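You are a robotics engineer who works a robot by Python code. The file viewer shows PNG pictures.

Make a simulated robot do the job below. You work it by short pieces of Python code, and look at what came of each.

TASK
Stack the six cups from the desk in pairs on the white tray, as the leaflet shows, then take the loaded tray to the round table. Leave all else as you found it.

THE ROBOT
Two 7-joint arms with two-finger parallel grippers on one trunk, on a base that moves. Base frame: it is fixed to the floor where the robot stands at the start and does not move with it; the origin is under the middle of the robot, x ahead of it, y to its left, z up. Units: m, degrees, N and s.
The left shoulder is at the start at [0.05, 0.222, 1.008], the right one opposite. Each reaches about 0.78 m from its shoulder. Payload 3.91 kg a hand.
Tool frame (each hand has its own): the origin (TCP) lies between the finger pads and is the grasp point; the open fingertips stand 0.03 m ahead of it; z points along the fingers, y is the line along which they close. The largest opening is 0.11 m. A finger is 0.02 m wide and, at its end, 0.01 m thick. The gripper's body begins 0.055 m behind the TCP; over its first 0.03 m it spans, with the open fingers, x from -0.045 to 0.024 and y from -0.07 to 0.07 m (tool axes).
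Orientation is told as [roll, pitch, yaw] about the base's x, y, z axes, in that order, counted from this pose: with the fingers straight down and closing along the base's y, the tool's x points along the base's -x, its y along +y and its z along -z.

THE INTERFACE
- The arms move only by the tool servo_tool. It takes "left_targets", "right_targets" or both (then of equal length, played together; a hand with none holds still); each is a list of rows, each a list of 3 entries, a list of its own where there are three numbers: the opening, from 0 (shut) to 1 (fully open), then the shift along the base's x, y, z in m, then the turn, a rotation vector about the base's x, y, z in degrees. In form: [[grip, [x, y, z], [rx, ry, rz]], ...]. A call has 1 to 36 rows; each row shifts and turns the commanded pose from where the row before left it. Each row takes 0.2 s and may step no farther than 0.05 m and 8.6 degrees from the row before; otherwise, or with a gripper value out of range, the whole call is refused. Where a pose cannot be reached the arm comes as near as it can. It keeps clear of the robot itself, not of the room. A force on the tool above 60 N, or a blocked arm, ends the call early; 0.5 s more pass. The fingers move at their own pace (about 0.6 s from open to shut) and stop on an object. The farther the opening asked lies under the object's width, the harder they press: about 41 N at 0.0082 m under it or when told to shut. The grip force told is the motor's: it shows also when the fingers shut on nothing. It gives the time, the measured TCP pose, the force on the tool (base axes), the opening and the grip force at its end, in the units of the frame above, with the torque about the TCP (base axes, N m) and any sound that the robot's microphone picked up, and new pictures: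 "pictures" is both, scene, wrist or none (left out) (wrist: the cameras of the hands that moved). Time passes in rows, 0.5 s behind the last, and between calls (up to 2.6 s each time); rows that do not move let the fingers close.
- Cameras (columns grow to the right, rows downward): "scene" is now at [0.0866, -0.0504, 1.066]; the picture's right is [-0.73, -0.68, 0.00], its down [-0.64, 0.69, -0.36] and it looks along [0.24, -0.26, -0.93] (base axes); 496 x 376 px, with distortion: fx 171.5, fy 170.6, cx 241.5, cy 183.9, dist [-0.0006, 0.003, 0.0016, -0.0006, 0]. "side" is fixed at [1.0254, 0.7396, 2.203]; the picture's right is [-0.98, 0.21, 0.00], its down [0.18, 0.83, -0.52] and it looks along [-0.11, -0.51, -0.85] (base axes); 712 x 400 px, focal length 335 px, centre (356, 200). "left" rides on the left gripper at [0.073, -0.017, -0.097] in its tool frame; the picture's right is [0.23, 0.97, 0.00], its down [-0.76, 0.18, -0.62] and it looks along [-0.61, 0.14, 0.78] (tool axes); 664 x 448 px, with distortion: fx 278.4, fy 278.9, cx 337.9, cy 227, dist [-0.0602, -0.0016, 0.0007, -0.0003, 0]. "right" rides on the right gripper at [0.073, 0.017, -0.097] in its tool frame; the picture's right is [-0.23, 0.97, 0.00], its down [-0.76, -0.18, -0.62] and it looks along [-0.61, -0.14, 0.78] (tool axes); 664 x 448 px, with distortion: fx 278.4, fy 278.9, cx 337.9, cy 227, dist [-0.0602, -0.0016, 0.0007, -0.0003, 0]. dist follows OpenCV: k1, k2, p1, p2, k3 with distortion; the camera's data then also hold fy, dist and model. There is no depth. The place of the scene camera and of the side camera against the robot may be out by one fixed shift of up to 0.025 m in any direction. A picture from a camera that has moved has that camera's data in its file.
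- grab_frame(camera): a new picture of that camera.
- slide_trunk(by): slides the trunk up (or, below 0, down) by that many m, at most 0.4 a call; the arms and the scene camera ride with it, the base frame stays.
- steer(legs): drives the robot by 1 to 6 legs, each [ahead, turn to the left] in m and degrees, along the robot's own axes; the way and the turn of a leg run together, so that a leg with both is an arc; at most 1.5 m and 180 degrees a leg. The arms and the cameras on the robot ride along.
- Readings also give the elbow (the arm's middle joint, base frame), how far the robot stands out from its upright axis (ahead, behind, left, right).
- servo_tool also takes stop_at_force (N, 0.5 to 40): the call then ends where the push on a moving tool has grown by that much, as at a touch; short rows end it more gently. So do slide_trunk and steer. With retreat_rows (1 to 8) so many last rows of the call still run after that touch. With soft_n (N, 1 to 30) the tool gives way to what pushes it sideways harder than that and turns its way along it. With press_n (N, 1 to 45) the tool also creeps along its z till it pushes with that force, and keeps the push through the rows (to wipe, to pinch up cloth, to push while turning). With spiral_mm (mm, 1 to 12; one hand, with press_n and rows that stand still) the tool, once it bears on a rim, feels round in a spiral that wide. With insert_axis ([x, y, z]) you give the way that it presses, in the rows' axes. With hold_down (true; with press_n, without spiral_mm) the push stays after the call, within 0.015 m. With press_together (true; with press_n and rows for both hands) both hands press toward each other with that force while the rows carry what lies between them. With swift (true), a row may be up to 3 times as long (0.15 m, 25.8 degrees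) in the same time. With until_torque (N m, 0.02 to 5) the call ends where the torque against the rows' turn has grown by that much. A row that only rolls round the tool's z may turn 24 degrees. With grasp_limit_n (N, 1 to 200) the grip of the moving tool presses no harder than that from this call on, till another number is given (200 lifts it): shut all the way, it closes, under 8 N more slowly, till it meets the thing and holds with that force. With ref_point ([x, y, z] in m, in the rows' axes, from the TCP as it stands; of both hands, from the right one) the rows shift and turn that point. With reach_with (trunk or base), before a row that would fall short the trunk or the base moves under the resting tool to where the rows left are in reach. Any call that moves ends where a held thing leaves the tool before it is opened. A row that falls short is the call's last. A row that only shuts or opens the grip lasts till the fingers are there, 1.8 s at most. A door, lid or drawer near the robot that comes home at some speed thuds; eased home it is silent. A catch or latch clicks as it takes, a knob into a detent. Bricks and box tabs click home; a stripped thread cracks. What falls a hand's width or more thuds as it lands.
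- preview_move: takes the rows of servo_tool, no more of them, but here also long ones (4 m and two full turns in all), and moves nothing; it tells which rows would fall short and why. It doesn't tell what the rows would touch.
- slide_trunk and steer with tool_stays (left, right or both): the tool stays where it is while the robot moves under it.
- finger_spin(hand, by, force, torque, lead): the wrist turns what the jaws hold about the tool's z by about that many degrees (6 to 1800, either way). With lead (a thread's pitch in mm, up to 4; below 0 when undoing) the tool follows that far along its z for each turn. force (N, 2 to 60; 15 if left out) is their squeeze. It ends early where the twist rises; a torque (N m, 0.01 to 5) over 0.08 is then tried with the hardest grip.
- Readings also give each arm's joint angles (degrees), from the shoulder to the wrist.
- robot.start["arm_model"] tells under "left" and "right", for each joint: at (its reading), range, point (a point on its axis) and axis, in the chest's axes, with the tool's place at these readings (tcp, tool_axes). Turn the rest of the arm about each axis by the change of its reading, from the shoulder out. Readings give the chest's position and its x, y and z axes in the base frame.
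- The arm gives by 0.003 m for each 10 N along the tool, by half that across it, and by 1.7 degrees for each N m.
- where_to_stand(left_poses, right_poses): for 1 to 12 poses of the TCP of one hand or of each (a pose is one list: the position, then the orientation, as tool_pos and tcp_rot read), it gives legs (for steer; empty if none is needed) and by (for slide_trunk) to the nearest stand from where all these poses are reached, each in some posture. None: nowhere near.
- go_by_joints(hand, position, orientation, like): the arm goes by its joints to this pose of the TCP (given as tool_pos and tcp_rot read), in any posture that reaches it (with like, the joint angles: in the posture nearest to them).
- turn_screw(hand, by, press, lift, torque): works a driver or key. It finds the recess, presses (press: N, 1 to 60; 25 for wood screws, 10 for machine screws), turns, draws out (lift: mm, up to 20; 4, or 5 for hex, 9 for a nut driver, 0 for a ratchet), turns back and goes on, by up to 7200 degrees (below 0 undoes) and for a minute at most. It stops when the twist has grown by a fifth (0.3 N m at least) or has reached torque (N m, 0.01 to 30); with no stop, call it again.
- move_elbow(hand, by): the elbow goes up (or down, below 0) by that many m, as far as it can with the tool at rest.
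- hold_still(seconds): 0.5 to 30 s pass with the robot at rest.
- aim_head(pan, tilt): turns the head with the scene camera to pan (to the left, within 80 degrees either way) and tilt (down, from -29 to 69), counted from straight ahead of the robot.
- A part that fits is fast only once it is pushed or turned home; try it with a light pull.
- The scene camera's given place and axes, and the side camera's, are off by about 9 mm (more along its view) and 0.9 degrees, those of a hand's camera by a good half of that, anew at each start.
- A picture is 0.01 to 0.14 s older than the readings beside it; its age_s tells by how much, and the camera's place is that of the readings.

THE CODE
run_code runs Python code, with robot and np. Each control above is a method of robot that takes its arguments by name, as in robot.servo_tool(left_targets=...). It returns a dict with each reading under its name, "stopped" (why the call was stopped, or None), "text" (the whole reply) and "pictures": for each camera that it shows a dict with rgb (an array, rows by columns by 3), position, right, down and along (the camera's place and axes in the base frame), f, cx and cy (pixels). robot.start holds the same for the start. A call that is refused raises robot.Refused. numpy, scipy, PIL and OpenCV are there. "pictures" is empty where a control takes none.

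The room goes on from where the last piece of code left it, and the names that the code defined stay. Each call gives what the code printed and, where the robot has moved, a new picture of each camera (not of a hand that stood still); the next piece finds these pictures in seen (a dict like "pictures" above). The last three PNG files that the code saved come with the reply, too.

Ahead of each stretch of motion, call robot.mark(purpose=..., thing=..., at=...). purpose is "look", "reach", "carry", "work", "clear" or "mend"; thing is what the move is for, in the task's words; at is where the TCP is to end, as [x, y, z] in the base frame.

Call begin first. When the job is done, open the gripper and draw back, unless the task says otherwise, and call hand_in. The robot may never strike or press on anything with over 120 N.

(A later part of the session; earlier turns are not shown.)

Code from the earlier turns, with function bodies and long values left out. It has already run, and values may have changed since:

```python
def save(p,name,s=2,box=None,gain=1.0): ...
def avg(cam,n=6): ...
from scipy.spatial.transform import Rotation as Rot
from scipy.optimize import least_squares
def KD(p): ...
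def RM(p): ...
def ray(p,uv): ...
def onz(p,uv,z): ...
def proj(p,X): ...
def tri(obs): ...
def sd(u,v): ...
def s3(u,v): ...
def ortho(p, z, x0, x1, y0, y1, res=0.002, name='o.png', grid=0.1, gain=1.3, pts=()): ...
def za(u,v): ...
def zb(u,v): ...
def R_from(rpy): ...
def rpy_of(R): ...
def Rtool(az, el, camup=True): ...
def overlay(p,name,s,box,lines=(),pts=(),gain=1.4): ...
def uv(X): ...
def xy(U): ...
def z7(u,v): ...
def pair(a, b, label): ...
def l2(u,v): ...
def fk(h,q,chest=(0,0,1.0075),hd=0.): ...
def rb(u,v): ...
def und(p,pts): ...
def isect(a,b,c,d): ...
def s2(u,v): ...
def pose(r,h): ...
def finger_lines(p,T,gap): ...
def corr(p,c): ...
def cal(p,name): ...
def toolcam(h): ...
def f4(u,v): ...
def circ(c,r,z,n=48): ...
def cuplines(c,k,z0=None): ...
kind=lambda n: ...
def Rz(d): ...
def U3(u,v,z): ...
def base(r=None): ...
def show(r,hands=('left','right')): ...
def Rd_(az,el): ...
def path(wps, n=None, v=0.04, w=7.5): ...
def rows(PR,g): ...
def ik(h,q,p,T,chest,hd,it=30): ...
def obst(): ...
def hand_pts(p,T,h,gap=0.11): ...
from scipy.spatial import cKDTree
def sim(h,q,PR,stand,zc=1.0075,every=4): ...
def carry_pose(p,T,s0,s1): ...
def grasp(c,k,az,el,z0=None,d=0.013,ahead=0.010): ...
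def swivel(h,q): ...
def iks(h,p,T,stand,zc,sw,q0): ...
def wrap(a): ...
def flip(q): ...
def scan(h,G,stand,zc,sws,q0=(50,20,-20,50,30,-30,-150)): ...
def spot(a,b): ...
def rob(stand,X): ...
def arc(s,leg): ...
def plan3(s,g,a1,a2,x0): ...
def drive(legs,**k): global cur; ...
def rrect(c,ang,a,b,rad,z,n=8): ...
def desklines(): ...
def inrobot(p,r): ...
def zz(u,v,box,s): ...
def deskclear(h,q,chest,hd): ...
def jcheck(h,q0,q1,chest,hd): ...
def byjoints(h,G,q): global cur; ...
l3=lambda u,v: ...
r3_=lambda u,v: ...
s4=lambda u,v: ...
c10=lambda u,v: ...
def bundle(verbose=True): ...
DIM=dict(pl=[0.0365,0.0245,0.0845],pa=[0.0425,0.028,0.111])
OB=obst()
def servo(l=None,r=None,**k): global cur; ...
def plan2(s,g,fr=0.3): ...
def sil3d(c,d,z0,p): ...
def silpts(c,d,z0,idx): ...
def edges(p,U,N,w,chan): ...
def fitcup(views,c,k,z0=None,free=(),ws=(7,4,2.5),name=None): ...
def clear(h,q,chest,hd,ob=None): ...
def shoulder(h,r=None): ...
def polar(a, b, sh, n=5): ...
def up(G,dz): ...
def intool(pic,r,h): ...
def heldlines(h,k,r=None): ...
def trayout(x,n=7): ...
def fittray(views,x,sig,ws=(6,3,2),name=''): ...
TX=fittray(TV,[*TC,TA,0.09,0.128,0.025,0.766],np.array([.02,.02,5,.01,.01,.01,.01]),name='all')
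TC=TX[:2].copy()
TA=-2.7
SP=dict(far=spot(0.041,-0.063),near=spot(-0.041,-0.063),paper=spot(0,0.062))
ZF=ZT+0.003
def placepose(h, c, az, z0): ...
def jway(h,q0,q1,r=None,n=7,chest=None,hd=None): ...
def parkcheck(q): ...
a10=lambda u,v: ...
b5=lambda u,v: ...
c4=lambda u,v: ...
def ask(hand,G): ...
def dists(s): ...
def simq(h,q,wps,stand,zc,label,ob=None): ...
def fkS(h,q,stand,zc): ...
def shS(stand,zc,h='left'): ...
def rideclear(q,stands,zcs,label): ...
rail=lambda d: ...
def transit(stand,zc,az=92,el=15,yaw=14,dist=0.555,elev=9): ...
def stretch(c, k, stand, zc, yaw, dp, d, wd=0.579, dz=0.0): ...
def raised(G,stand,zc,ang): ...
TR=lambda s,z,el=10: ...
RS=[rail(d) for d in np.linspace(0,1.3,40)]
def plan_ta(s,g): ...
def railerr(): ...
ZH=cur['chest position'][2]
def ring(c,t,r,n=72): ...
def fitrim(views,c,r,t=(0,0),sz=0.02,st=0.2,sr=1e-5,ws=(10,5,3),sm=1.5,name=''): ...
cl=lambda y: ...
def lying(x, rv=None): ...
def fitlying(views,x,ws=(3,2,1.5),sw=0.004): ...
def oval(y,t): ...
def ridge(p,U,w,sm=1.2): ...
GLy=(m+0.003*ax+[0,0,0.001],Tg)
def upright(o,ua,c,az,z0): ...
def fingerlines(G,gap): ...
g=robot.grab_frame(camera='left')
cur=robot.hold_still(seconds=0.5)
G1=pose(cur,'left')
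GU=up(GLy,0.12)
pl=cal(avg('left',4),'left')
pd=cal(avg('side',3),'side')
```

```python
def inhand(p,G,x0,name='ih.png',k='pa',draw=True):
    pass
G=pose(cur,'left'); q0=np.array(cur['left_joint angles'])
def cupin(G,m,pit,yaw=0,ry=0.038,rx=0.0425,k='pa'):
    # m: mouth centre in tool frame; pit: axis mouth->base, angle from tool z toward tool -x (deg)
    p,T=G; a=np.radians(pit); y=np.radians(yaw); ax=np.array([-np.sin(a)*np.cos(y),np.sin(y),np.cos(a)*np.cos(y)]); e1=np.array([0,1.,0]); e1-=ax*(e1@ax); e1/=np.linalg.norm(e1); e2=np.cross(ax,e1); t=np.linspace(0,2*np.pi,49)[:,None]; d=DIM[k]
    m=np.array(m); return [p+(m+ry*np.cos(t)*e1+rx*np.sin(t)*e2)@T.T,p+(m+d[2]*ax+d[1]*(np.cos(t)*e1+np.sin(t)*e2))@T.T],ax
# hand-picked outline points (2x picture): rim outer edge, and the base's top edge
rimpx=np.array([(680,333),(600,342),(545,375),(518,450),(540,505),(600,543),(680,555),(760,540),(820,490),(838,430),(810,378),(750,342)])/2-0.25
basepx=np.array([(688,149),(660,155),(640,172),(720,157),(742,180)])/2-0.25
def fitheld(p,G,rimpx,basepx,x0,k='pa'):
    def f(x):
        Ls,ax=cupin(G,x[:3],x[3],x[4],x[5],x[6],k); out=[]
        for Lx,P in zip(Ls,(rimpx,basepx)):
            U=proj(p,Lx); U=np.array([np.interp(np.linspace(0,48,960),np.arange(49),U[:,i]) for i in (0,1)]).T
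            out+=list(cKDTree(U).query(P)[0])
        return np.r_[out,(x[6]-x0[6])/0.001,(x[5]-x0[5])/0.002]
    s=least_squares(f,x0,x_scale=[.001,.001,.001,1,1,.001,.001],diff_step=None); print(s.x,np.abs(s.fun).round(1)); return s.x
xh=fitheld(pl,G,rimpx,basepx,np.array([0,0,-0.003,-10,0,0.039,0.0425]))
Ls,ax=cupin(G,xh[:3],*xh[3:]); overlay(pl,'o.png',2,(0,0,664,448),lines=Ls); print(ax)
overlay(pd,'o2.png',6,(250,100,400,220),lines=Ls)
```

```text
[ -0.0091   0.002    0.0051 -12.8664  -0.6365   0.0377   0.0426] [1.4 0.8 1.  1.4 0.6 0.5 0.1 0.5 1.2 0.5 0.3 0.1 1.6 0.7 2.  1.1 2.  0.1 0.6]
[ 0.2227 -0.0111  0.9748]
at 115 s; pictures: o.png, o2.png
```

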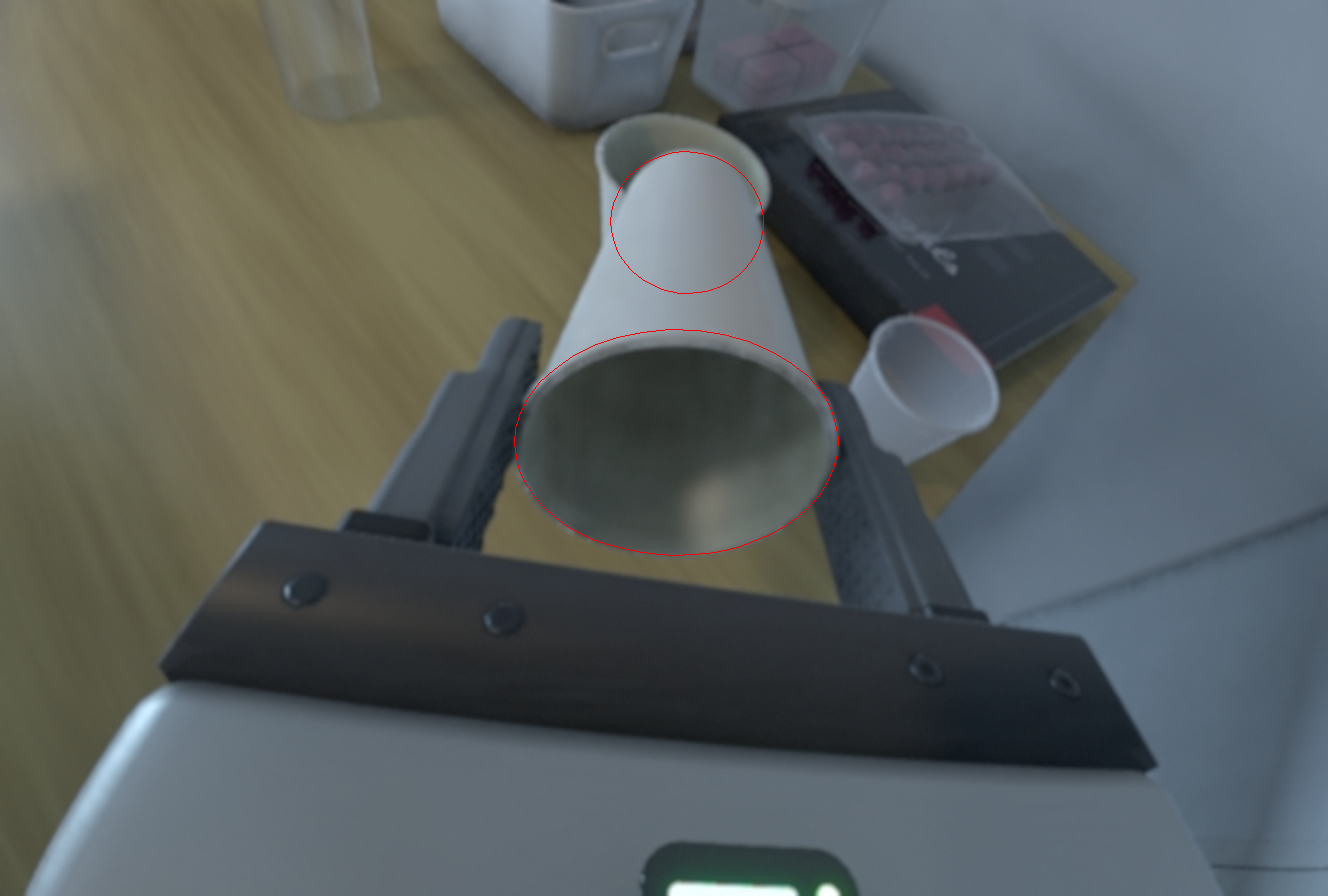

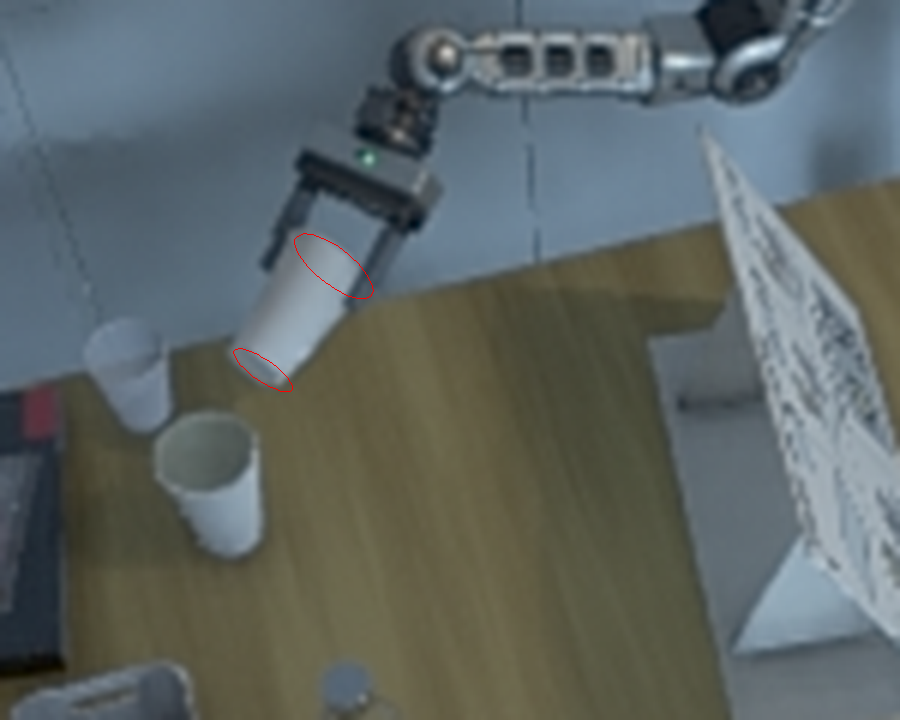

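```python
xh=fitheld(pl,G,rimpx,basepx,np.array([0,0,-0.003,-10,0,0.0365,0.0405]))
_hp=hand_pts
EXTRA=[np.zeros((0,3))]
def hand_pts(p,T,h,gap=0.11):
    X=_hp(p,T,h,gap)
    return np.vstack([X,p+EXTRA[0]@T.T]) if h=='left' and len(EXTRA[0]) else X
Ls,ax=cupin((np.zeros(3),np.eye(3)),xh[:3],*xh[3:]); EXTRA[0]=np.vstack([Ls[0][::4],Ls[1][::4],(Ls[0][::4]+Ls[1][::4])/2])
S=base(); GT=transit(S,ZH,az=89,el=22,yaw=32,dist=0.565,elev=12); print(GT[0],uv(GT[0]))
qT=simq('left',q0,[G,GT],S,1.1495,'to transit')
print(len(RS),RS[0],RS[-1]); rideclear(qT,RS,[1.1495]*len(RS),'ride')
print(robot.preview_move(left_targets=rows(path([G,GT]),0.0))['text'][:500])
print({k:(X.min(0).round(2),X.max(0).round(2)) for k,X in OB.items()})
```

```text
[ -0.0069   0.0016   0.0028 -11.7758  -0.5574   0.0368   0.0408] [1.5 0.6 0.9 1.2 0.7 0.4 0.3 0.3 1.2 0.8 0.6 0.1 1.5 0.6 2.2 1.1 1.9 0.3 0.2]
[ 1.1286 -0.3338  1.1956] [0.6771 0.1533]
to transit       10 [  12.   82.   80.   40.  -35.  -62. -150.] sw -2 err 0.000 lim 21 step 8 {'leaflet': 0.093, 'bottle': 0.285, 'cups': 0.755, 'D': 0.092, 'cab': 0.221, 'desk': 0.107}
40 [ -0.236  -0.015 -81.3  ] [ -0.4326   1.27   -81.3   ]
ride             {'leaflet': 0.049, 'bottle': 0.187, 'cups': 0.225, 'D': 0.329, 'cab': 0.234, 'desk': 0.326}
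every row is in reach
{'leaflet': (array([ 0.59, -0.39,  0.75]), array([0.75, 0.03, 1.01])), 'bottle': (array([ 1.06, -0.01,  0.76]), array([1.12, 0.05, 0.96])), 'cups': (array([0.44, 0.26, 0.79]), array([0.59, 0.34, 0.83])), 'D': (array([ 1.2 , -0.45,  0.83]), array([ 1.27, -0.37,  0.83]))}
at 115 s; pictures: scene, side
```

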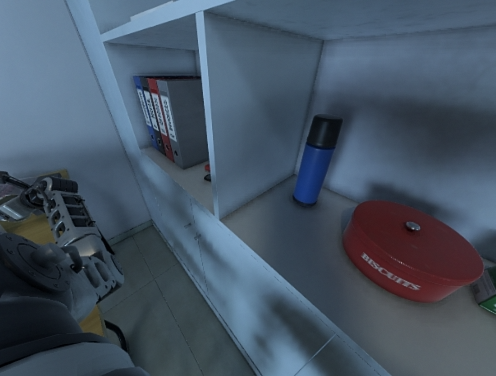

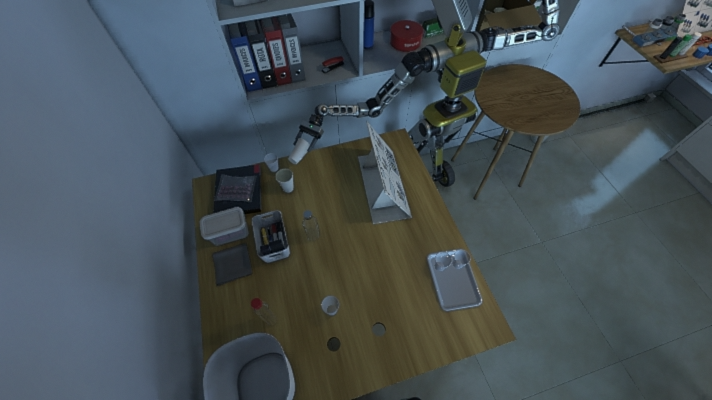

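```python
ua=-ax; ob_=xh[:3]+0.111*ax; print(ua,ob_)
for elT in (22,40):
    GT=transit(S,ZH,az=89,el=elT,yaw=32,dist=0.565,elev=12)
    qT=simq('left',q0,[G,GT],S,1.1495,'to transit %d'%elT); rideclear(qT,RS,[1.1495]*len(RS),'ride')
    for d in (1.18,1.30,1.40):
        s1=arc(S,[-d,0]); G2=fkS('left',qT,s1,1.1495)
        for az in (60,75,90,105,120):
            GP=upright(ob_,ua,SP['paper'],az,ZF)
            q=simq('left',qT,polar(G2,up(GP,0.12),shS(s1,1.1495))+[GP],s1,1.1495,'d%.2f az%d'%(d,az))
```

```text
[-0.2041  0.0097 -0.9789] [0.0158 0.0005 0.1115]
to transit 22    10 [  12.   82.   80.   40.  -35.  -62. -150.] sw -2 err 0.000 lim 21 step 8 {'leaflet': 0.093, 'bottle': 0.285, 'cups': 0.755, 'D': 0.092, 'cab': 0.221, 'desk': 0.107}
ride             {'leaflet': 0.049, 'bottle': 0.187, 'cups': 0.225, 'D': 0.329, 'cab': 0.234, 'desk': 0.326}
d1.18 az60       20 [  69.    6.   96.  107.  -63. -103. -151.] sw -75 err 0.005 lim 0 step 15 {'leaflet': 0.363, 'bottle': 0.596, 'cups': 0.058, 'D': 0.993, 'cab': 1.107, 'desk': 0.001}
d1.18 az75       20 [  68.    4.   95.  110.  -59. -102. -137.] sw -74 err 0.003 lim 0 step 14 {'leaflet': 0.375, 'bottle': 0.596, 'cups': 0.062, 'D': 0.998, 'cab': 1.107, 'desk': 0.001}
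d1.18 az90       20 [  66.    2.   94.  113.  -56. -102. -121.] sw -71 err 0.002 lim 0 step 13 {'leaflet': 0.375, 'bottle': 0.601, 'cups': 0.062, 'D': 1.008, 'cab': 1.107, 'desk': 0.001}
d1.18 az105      19 [  63.   -0.   93.  115.  -53. -101. -105.] sw -69 err 0.002 lim 0 step 13 {'leaflet': 0.375, 'bottle': 0.611, 'cups': 0.057, 'D': 1.022, 'cab': 1.108, 'desk': 0.001}
d1.18 az120      20 [  60.   -3.   90.  117.  -50. -100.  -88.] sw -65 err 0.001 lim 0 step 11 {'leaflet': 0.375, 'bottle': 0.626, 'cups': 0.039, 'D': 1.025, 'cab': 1.11, 'desk': 0.001}
d1.30 az60       22 [  65.    3.   84.   88.  -55. -102. -125.] sw -68 err 0.016 lim 0 step 18 {'leaflet': 0.363, 'bottle': 0.596, 'cups': 0.058, 'D': 0.993, 'cab': 1.226, 'desk': 0.001}
d1.30 az75       22 [  63.    1.   82.   91.  -52. -102. -110.] sw -65 err 0.010 lim 0 step 14 {'leaflet': 0.375, 'bottle': 0.596, 'cups': 0.062, 'D': 0.998, 'cab': 1.227, 'desk': 0.001}
d1.30 az90       22 [  61.   -1.   80.   94.  -49. -101.  -95.] sw -63 err 0.007 lim 0 step 14 {'leaflet': 0.375, 'bottle': 0.601, 'cups': 0.062, 'D': 1.008, 'cab': 1.228, 'desk': 0.001}
d1.30 az105      22 [ 59.  -3.  78.  96. -48. -99. -79.] sw -60 err 0.007 lim 0 step 13 {'leaflet': 0.375, 'bottle': 0.611, 'cups': 0.057, 'D': 1.022, 'cab': 1.23, 'desk': 0.001}
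d1.30 az120      22 [ 57.  -4.  76.  98. -48. -98. -62.] sw -58 err 0.005 lim 0 step 13 {'leaflet': 0.375, 'bottle': 0.626, 'cups': 0.039, 'D': 1.025, 'cab': 1.225, 'desk': 0.001}
d1.40 az60       24 [ 35.  48.  -3.  63.  51. -96. -55.] sw 41 err 0.015 lim 0 step 11 {'leaflet': 0.363, 'bottle': 0.596, 'cups': 0.058, 'D': 0.993, 'cab': 1.227, 'desk': 0.001}
d1.40 az75       24 [ 32.  48.  -2.  67.  49. -95. -38.] sw 42 err 0.027 lim 0 step 16 {'leaflet': 0.375, 'bottle': 0.596, 'cups': 0.062, 'D': 0.998, 'cab': 1.242, 'desk': 0.001}
d1.40 az90       24 [ 58.   6.  65.  71. -39. -98. -72.] sw -50 err 0.026 lim 0 step 18 {'leaflet': 0.375, 'bottle': 0.601, 'cups': 0.062, 'D': 1.008, 'cab': 1.245, 'desk': 0.001}
d1.40 az105      24 [ 57.   4.  64.  73. -40. -96. -57.] sw -49 err 0.019 lim 0 step 17 {'leaflet': 0.375, 'bottle': 0.611, 'cups': 0.057, 'D': 1.022, 'cab': 1.241, 'desk': 0.001}
d1.40 az120      24 [ 57.   2.  63.  74. -42. -94. -41.] sw -49 err 0.015 lim 0 step 15 {'leaflet': 0.375, 'bottle': 0.626, 'cups': 0.039, 'D': 1.025, 'cab': 1.225, 'desk': 0.001}
to transit 40    9 [  19.   82.   75.   40.  -29.  -77. -154.] sw -5 err 0.000 lim 16 step 8 {'leaflet': 0.103, 'bottle': 0.287, 'cups': 0.755, 'D': 0.092, 'cab': 0.221, 'desk': 0.107}
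ride             {'leaflet': 0.049, 'bottle': 0.105, 'cups': 0.226, 'D': 0.248, 'cab': 0.234, 'desk': 0.31}
d1.18 az60       18 [  69.    6.   96.  107.  -63. -103. -151.] sw -76 err 0.007 lim 0 step 15 {'leaflet': 0.363, 'bottle': 0.596, 'cups': 0.058, 'D': 0.993, 'cab': 1.107, 'desk': 0.001}
d1.18 az75       18 [  68.    4.   95.  110.  -60. -102. -137.] sw -74 err 0.005 lim 0 step 15 {'leaflet': 0.375, 'bottle': 0.596, 'cups': 0.062, 'D': 0.998, 'cab': 1.107, 'desk': 0.001}
d1.18 az90       18 [  66.    2.   94.  113.  -56. -102. -121.] sw -72 err 0.003 lim 0 step 14 {'leaflet': 0.375, 'bottle': 0.601, 'cups': 0.062, 'D': 1.008, 'cab': 1.107, 'desk': 0.001}
d1.18 az105      18 [  63.   -0.   93.  115.  -53. -101. -105.] sw -69 err 0.002 lim 0 step 14 {'leaflet': 0.375, 'bottle': 0.611, 'cups': 0.057, 'D': 1.022, 'cab': 1.108, 'desk': 0.001}
d1.18 az120      19 [  61.   -3.   91.  117.  -51. -100.  -88.] sw -66 err 0.002 lim 0 step 13 {'leaflet': 0.375, 'bottle': 0.626, 'cups': 0.039, 'D': 1.025, 'cab': 1.109, 'desk': 0.001}
d1.30 az60       21 [  65.    3.   84.   88.  -55. -102. -125.] sw -68 err 0.012 lim 0 step 16 {'leaflet': 0.363, 'bottle': 0.596, 'cups': 0.058, 'D': 0.993, 'cab': 1.225, 'desk': 0.001}
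d1.30 az75       21 [  63.    1.   82.   91.  -52. -102. -110.] sw -65 err 0.012 lim 0 step 16 {'leaflet': 0.375, 'bottle': 0.596, 'cups': 0.062, 'D': 0.998, 'cab': 1.226, 'desk': 0.001}
d1.30 az90       21 [  61.   -1.   81.   94.  -50. -100.  -95.] sw -63 err 0.010 lim 0 step 15 {'leaflet': 0.375, 'bottle': 0.601, 'cups': 0.062, 'D': 1.008, 'cab': 1.227, 'desk': 0.001}
d1.30 az105      21 [ 59.  -3.  79.  96. -48. -99. -79.] sw -61 err 0.008 lim 0 step 13 {'leaflet': 0.375, 'bottle': 0.611, 'cups': 0.057, 'D': 1.022, 'cab': 1.228, 'desk': 0.001}
d1.30 az120      21 [ 58.  -5.  76.  98. -48. -97. -62.] sw -59 err 0.006 lim 0 step 13 {'leaflet': 0.375, 'bottle': 0.626, 'cups': 0.039, 'D': 1.025, 'cab': 1.225, 'desk': 0.001}
d1.40 az60       23 [ 35.  47.  -2.  63.  49. -97. -56.] sw 39 err 0.026 lim 0 step 17 {'leaflet': 0.363, 'bottle': 0.596, 'cups': 0.058, 'D': 0.993, 'cab': 1.227, 'desk': 0.001}
d1.40 az75       23 [ 60.   8.  67.  67. -40. -99. -87.] sw -52 err 0.030 lim 0 step 19 {'leaflet': 0.375, 'bottle': 0.596, 'cups': 0.062, 'D': 0.998, 'cab': 1.242, 'desk': 0.001}
d1.40 az90       23 [ 59.   6.  66.  71. -40. -98. -72.] sw -51 err 0.020 lim 0 step 16 {'leaflet': 0.375, 'bottle': 0.601, 'cups': 0.062, 'D': 1.008, 'cab': 1.245, 'desk': 0.001}
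d1.40 az105      23 [ 58.   4.  65.  73. -40. -96. -57.] sw -50 err 0.017 lim 0 step 15 {'leaflet': 0.375, 'bottle': 0.611, 'cups': 0.057, 'D': 1.022, 'cab': 1.241, 'desk': 0.001}
d1.40 az120      23 [ 57.   2.  63.  74. -42. -94. -41.] sw -49 err 0.014 lim 0 step 14 {'leaflet': 0.375, 'bottle': 0.626, 'cups': 0.039, 'D': 1.025, 'cab': 1.225, 'desk': 0.001}
at 115 s; pictures: none, as the robot has not moved
```

```python
GT=transit(S,ZH,az=89,el=28,yaw=32,dist=0.565,elev=12)
robot.mark(purpose="carry",thing="paper cup",at=[float(SP['paper'][0]),float(SP['paper'][1]),ZF+0.111])
servo(l=rows(path([G,GT],v=0.035),0.0))
qT=np.array(cur['left_joint angles']); rideclear(qT,RS,[1.1495]*len(RS),'ride'); print(railerr())
pl=cal(avg('left',3),'left'); G=pose(cur,'left'); Ls,ax=cupin(G,xh[:3],*xh[3:]); overlay(pl,'o.png',2,(0,0,664,448),lines=Ls)
```

```text
t 118.1 stopped None base(desk) [ -0.2332  -0.0167 -81.343 ] chest z 1.1495 out [0.293, 0.293, 0.97, 0.563]
  left xyz [ 1.124  -0.3414  1.1784] uv [0.6718 0.1462] az,el [39.7 27.8] ytilt -0.2 gap 0.0723 grip 2.0 F [1.0, 0.6, -1.0]
     q [13.3, 83.0, 77.4, 38.4, -31.8, -66.7, -150.6] elbow uvz [0.2892 0.0053 1.1315]
  ** left joints allow a turn about the tool's z of [20.0, -330.0]
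  ** stops so far 2
ride             {'leaflet': 0.052, 'bottle': 0.16, 'cups': 0.229, 'D': 0.304, 'cab': 0.234, 'desk': 0.329}
left of rail 0.0025, to go -0.002, heading -0.04
at 118 s; pictures: scene, left, side, o.png
```

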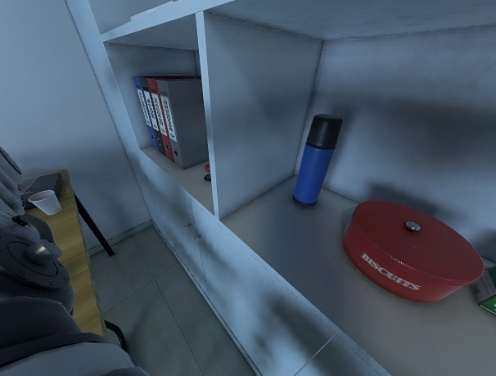

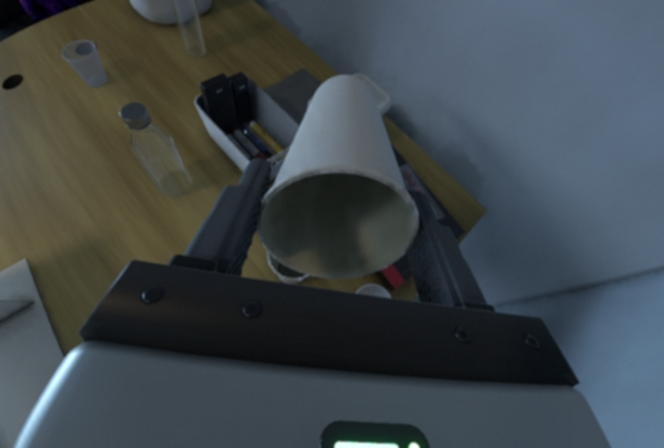

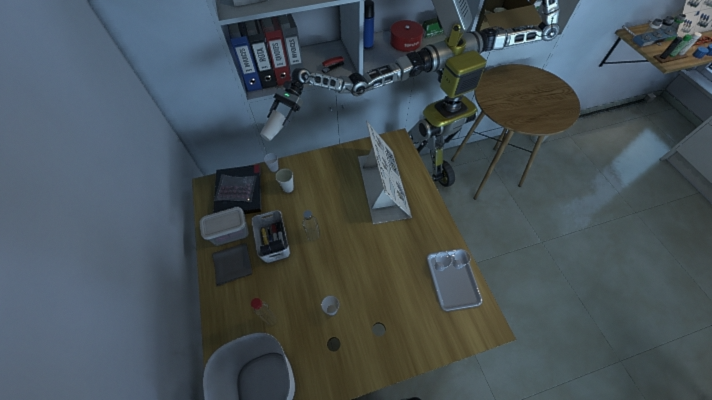

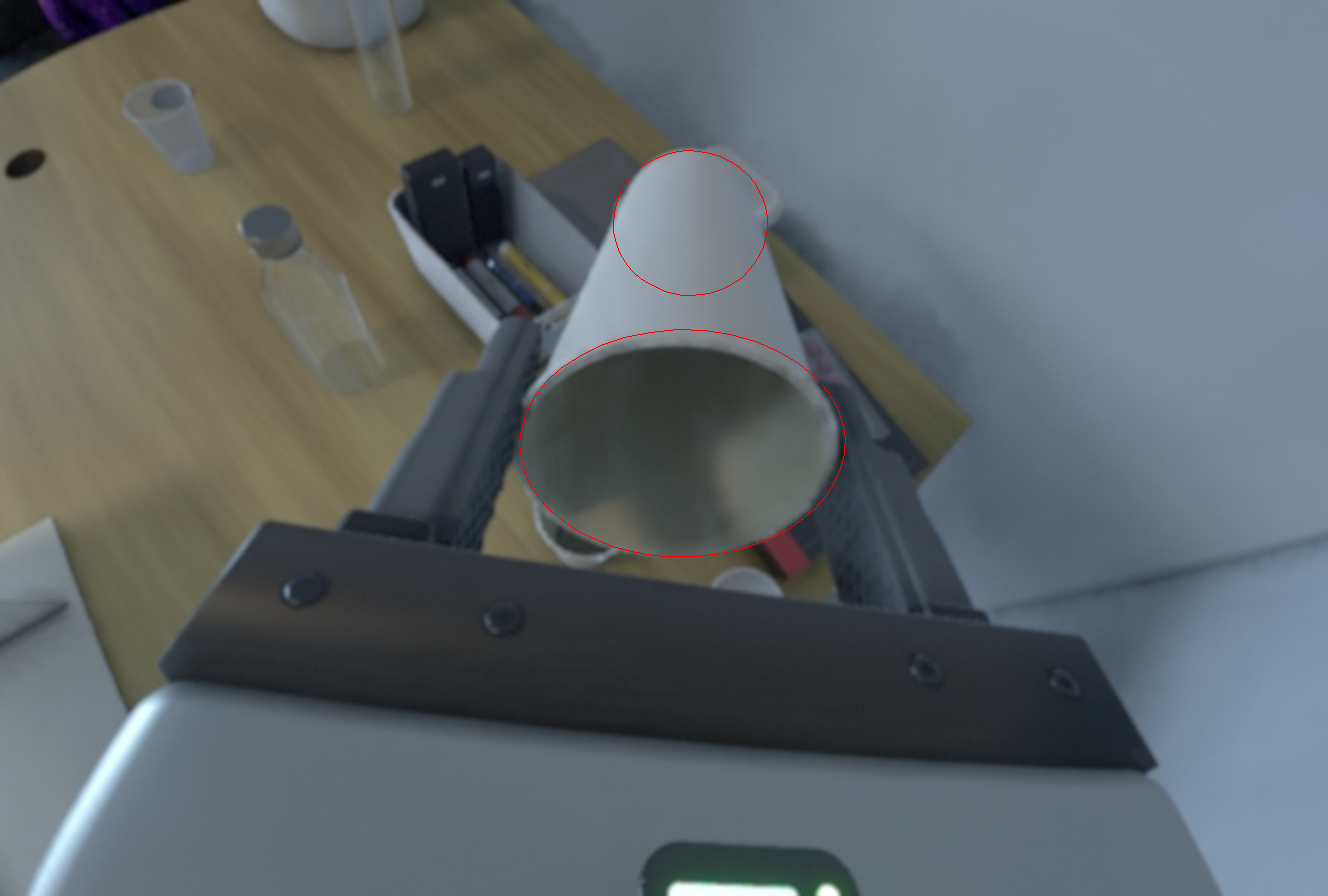

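```python
drive([[-1.18,0]])
print(railerr())
pl=cal(avg('left',3),'left'); G=pose(cur,'left'); Ls,ax=cupin(G,xh[:3],*xh[3:]); overlay(pl,'o.png',2,(0,0,664,448),lines=Ls)
```

```text
t 124.2 stopped None base(desk) [ -0.4082   1.1562 -81.443 ] chest z 1.1494 out [0.293, 0.293, 0.97, 0.563]
  left xyz [0.8389 0.8064 1.1792] uv [0.4968 1.3158] az,el [39.5 28.2] ytilt -0.1 gap 0.0723 grip 2.3 F [0.1, -0.9, 0.2]
     q [13.4, 83.4, 77.3, 37.7, -31.4, -66.9, -150.6] elbow uvz [0.1137 1.1789 1.1347]
  right xyz [-0.4411  0.3841  1.6349] uv [-0.8174  1.0169] az,el [-86.1 -76.7] ytilt 5.8 gap 0.0974 grip 0.1 F [-0.1, 1.1, -0.8]
     q [80.0, 114.3, -4.2, 112.0, -2.5, -21.7, -93.9] elbow uvz [-0.9072  1.1508  1.1911]
  ** stops so far 2
left of rail 0.0070, to go 1.184, heading -0.14
at 124 s; pictures: scene, right, left, side, o.png
```

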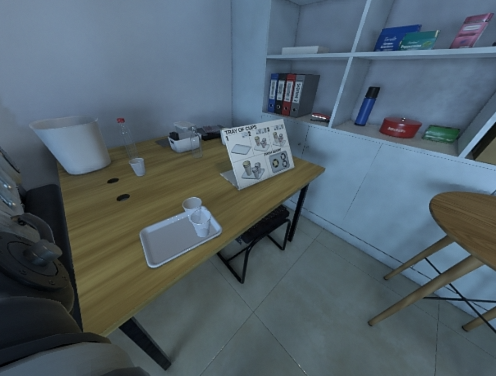

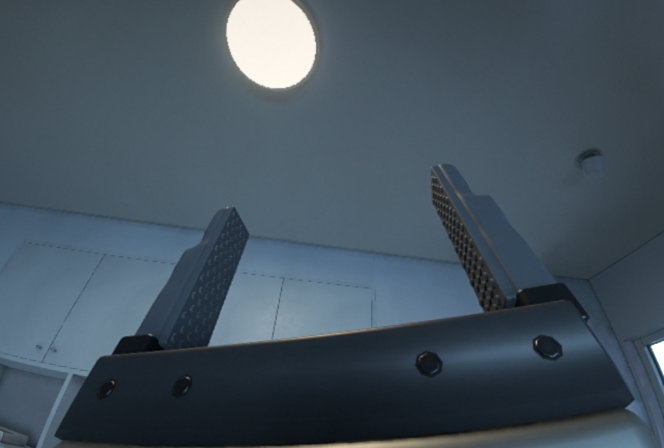

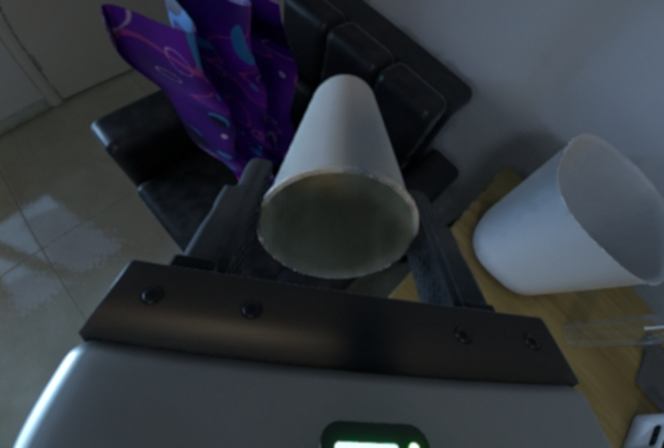

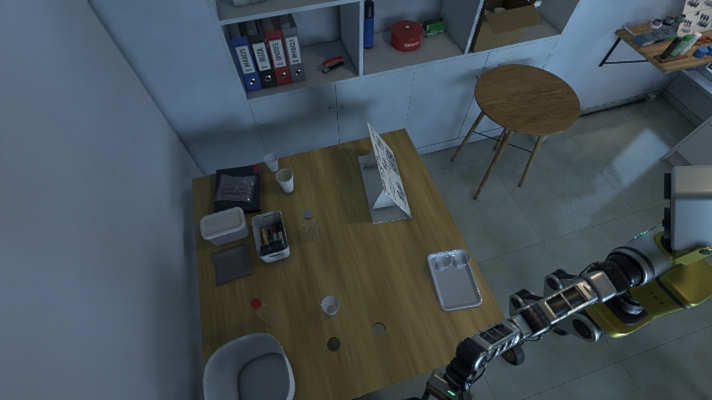

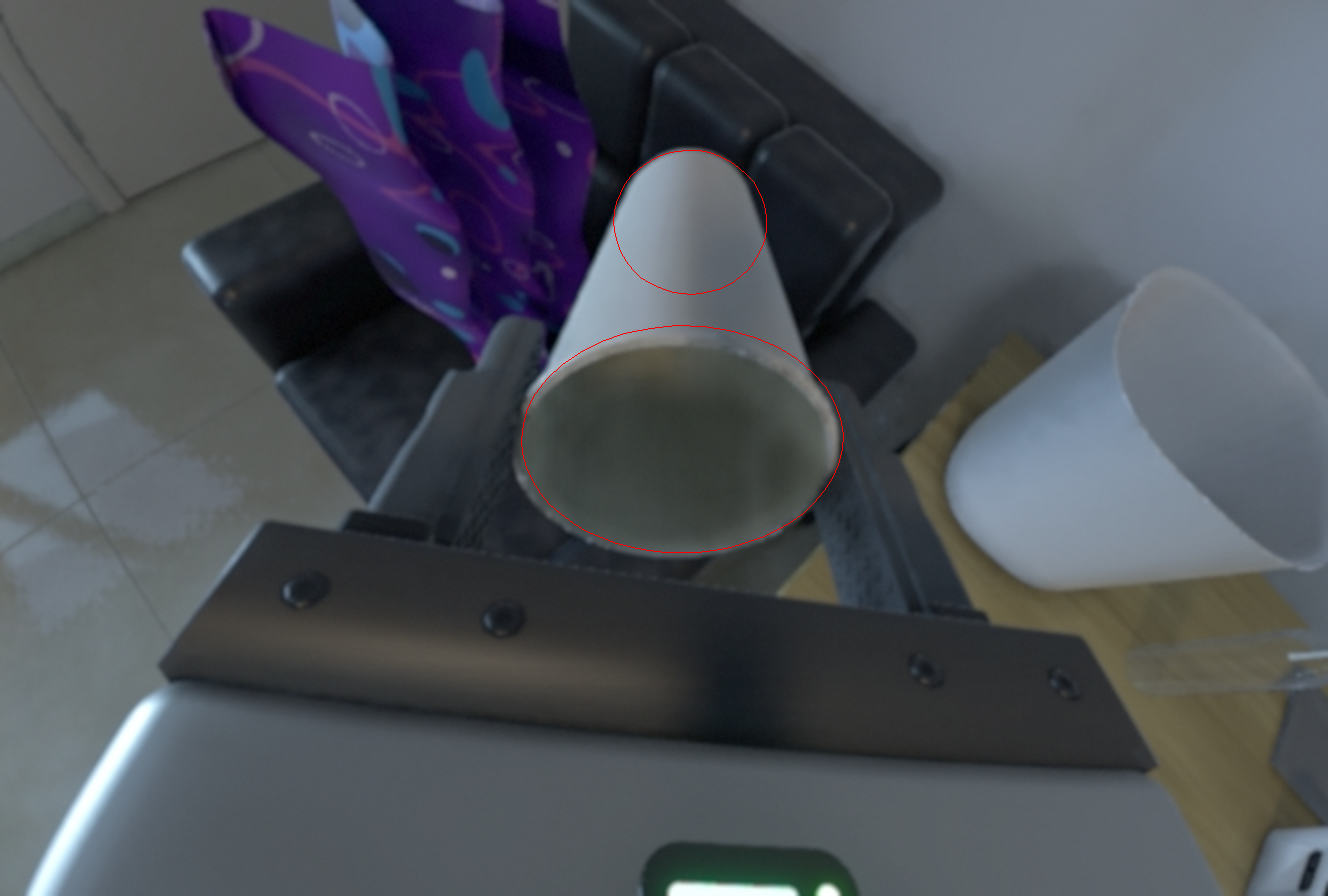

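```python
print(TX,TC,TA)
ps=cal(avg('scene',6),'scene')
xt=fittray([ps],TX,np.array([.02,.02,3,1e-5,1e-5,1e-5,1e-5]),name='scene')
overlay(ps,'o.png',8,(130,185,240,280),lines=[trayout(TX)]+cuplines(SP['far'],'pl',ZF)+cuplines(SP['near'],'pl',ZF))
S=base(); ZC=cur['chest position'][2]; qT=np.array(cur['left_joint angles']); G=pose(cur,'left')
for az in (75,90,105):
  for hov in (0.06,0.10):
    GP=upright(ob_,ua,SP['paper'],az,ZF); W=polar(G,up(GP,hov),shS(S,ZC))
    q=simq('left',qT,W,S,ZC,'az%d hov%.2f'%(az,hov))
    print(robot.preview_move(left_targets=rows(path(W+[GP]),0.0))['text'][:400])
```

```text
[ 0.5157  0.3623 -2.837   0.0908  0.1295  0.0295  0.7628] [0.5157 0.3623] -2.7
tray scene [ 0.5218  0.3601 -2.9279  0.0908  0.1295  0.0295  0.7628] med px 0.26 [100]
az75 hov0.06     17 [  66.    5.   83.  113.  -61. -115. -134.] sw -65 err 0.003 lim 0 step 11 {'leaflet': 0.382, 'bottle': 0.596, 'cups': 0.068, 'D': 1.005, 'cab': 1.128, 'desk': 0.061}
every row is in reach
az75 hov0.10     16 [  74.    6.   80.  113.  -71. -115. -137.] sw -70 err 0.005 lim 0 step 13 {'leaflet': 0.388, 'bottle': 0.603, 'cups': 0.07, 'D': 1.012, 'cab': 1.115, 'desk': 0.101}
every row is in reach
az90 hov0.06     17 [  63.    4.   82.  116.  -58. -115. -118.] sw -62 err 0.002 lim 0 step 11 {'leaflet': 0.382, 'bottle': 0.602, 'cups': 0.068, 'D': 1.015, 'cab': 1.131, 'desk': 0.061}
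every row is in reach
az90 hov0.10     16 [  72.    5.   79.  116.  -67. -115. -122.] sw -68 err 0.004 lim 0 step 13 {'leaflet': 0.388, 'bottle': 0.609, 'cups': 0.07, 'D': 1.022, 'cab': 1.116, 'desk': 0.101}
every row is in reach
az105 hov0.06    17 [  61.    2.   80.  118.  -56. -114. -101.] sw -60 err 0.001 lim 0 step 10 {'leaflet': 0.382, 'bottle': 0.611, 'cups': 0.068, 'D': 1.03, 'cab': 1.134, 'desk': 0.061}
every row is in reach
az105 hov0.10    16 [  69.    3.   77.  118.  -65. -115. -105.] sw -65 err 0.002 lim 0 step 13 {'leaflet': 0.388, 'bottle': 0.618, 'cups': 0.071, 'D': 1.034, 'cab': 1.119, 'desk': 0.101}
every row is in reach
at 124 s; pictures: scene, side, o.png
```

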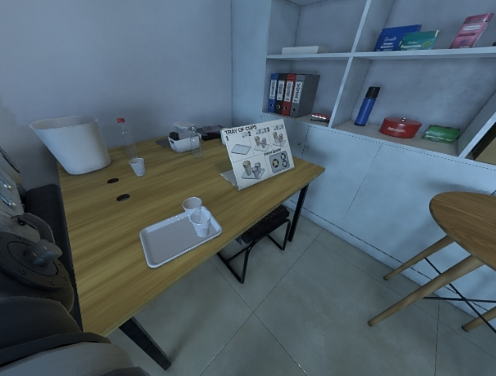

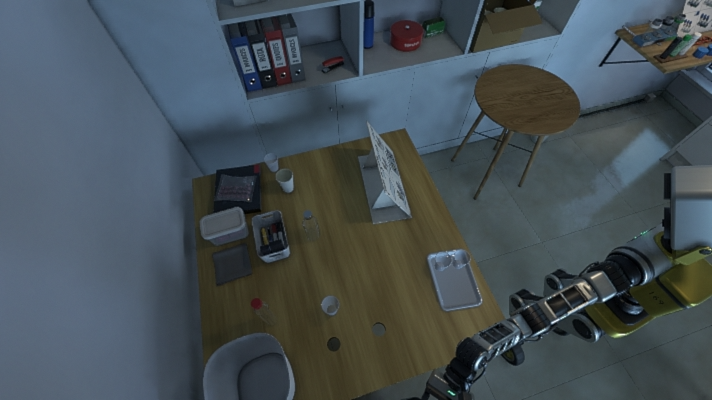

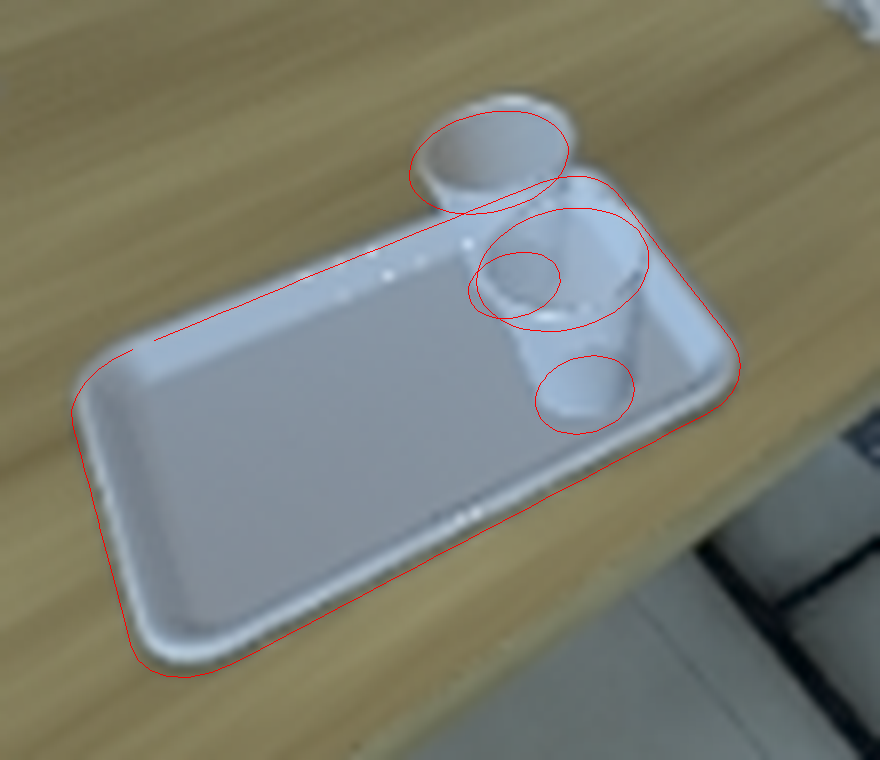

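```python
tgt=SP['paper']+[0.003,-0.001]
GP=upright(ob_,ua,tgt,90,ZF); W=polar(G,up(GP,0.05),shS(S,ZC))
robot.mark(purpose="carry",thing="paper cup",at=[float(x) for x in GP[0]])
servo(l=rows(path(W,v=0.035,w=6.5),0.0))
pl=cal(avg('left',4),'left'); G=pose(cur,'left'); Ls,ax=cupin(G,xh[:3],*xh[3:]); overlay(pl,'o.png',2,(0,0,664,448),lines=Ls+[trayout(TX),circ(SP['paper'],0.028,ZF)]+cuplines(SP['far'],'pl',ZF)+cuplines(SP['near'],'pl',ZF))
ps=cal(avg('scene',6),'scene'); overlay(ps,'o2.png',7,(110,150,240,280),lines=Ls+[trayout(TX)])
pd=cal(avg('side',4),'side'); overlay(pd,'o3.png',7,(400,220,540,350),lines=Ls+[trayout(TX)])
print(GP[0]+[0,0,0.05]-G[0],np.degrees(Rot.from_matrix(GP[1]@G[1].T).as_rotvec()))
```

```text
t 128.4 stopped None base(desk) [ -0.4082   1.1565 -81.443 ] chest z 1.1498 out [0.406, 0.293, 0.58, 0.563]
  left xyz [0.5172 0.4295 0.9117] uv [0.1408 0.9712] az,el [-88.   78.1] ytilt 0.4 gap 0.0723 grip 2.5 F [0.5, 0.4, -1.1]
     q [77.1, 2.8, 92.1, 114.0, -67.5, -100.3, -123.9] elbow uvz [-0.1082  0.8584  1.084 ]
  ** left joints allow a turn about the tool's z of [50.0, -300.0]
  ** stops so far 2
[0.0021 0.0008 0.0016] [ 0.1399 -0.1532 -0.1385]
at 128 s; pictures: scene, left, side, o.png, o2.png, o3.png
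```

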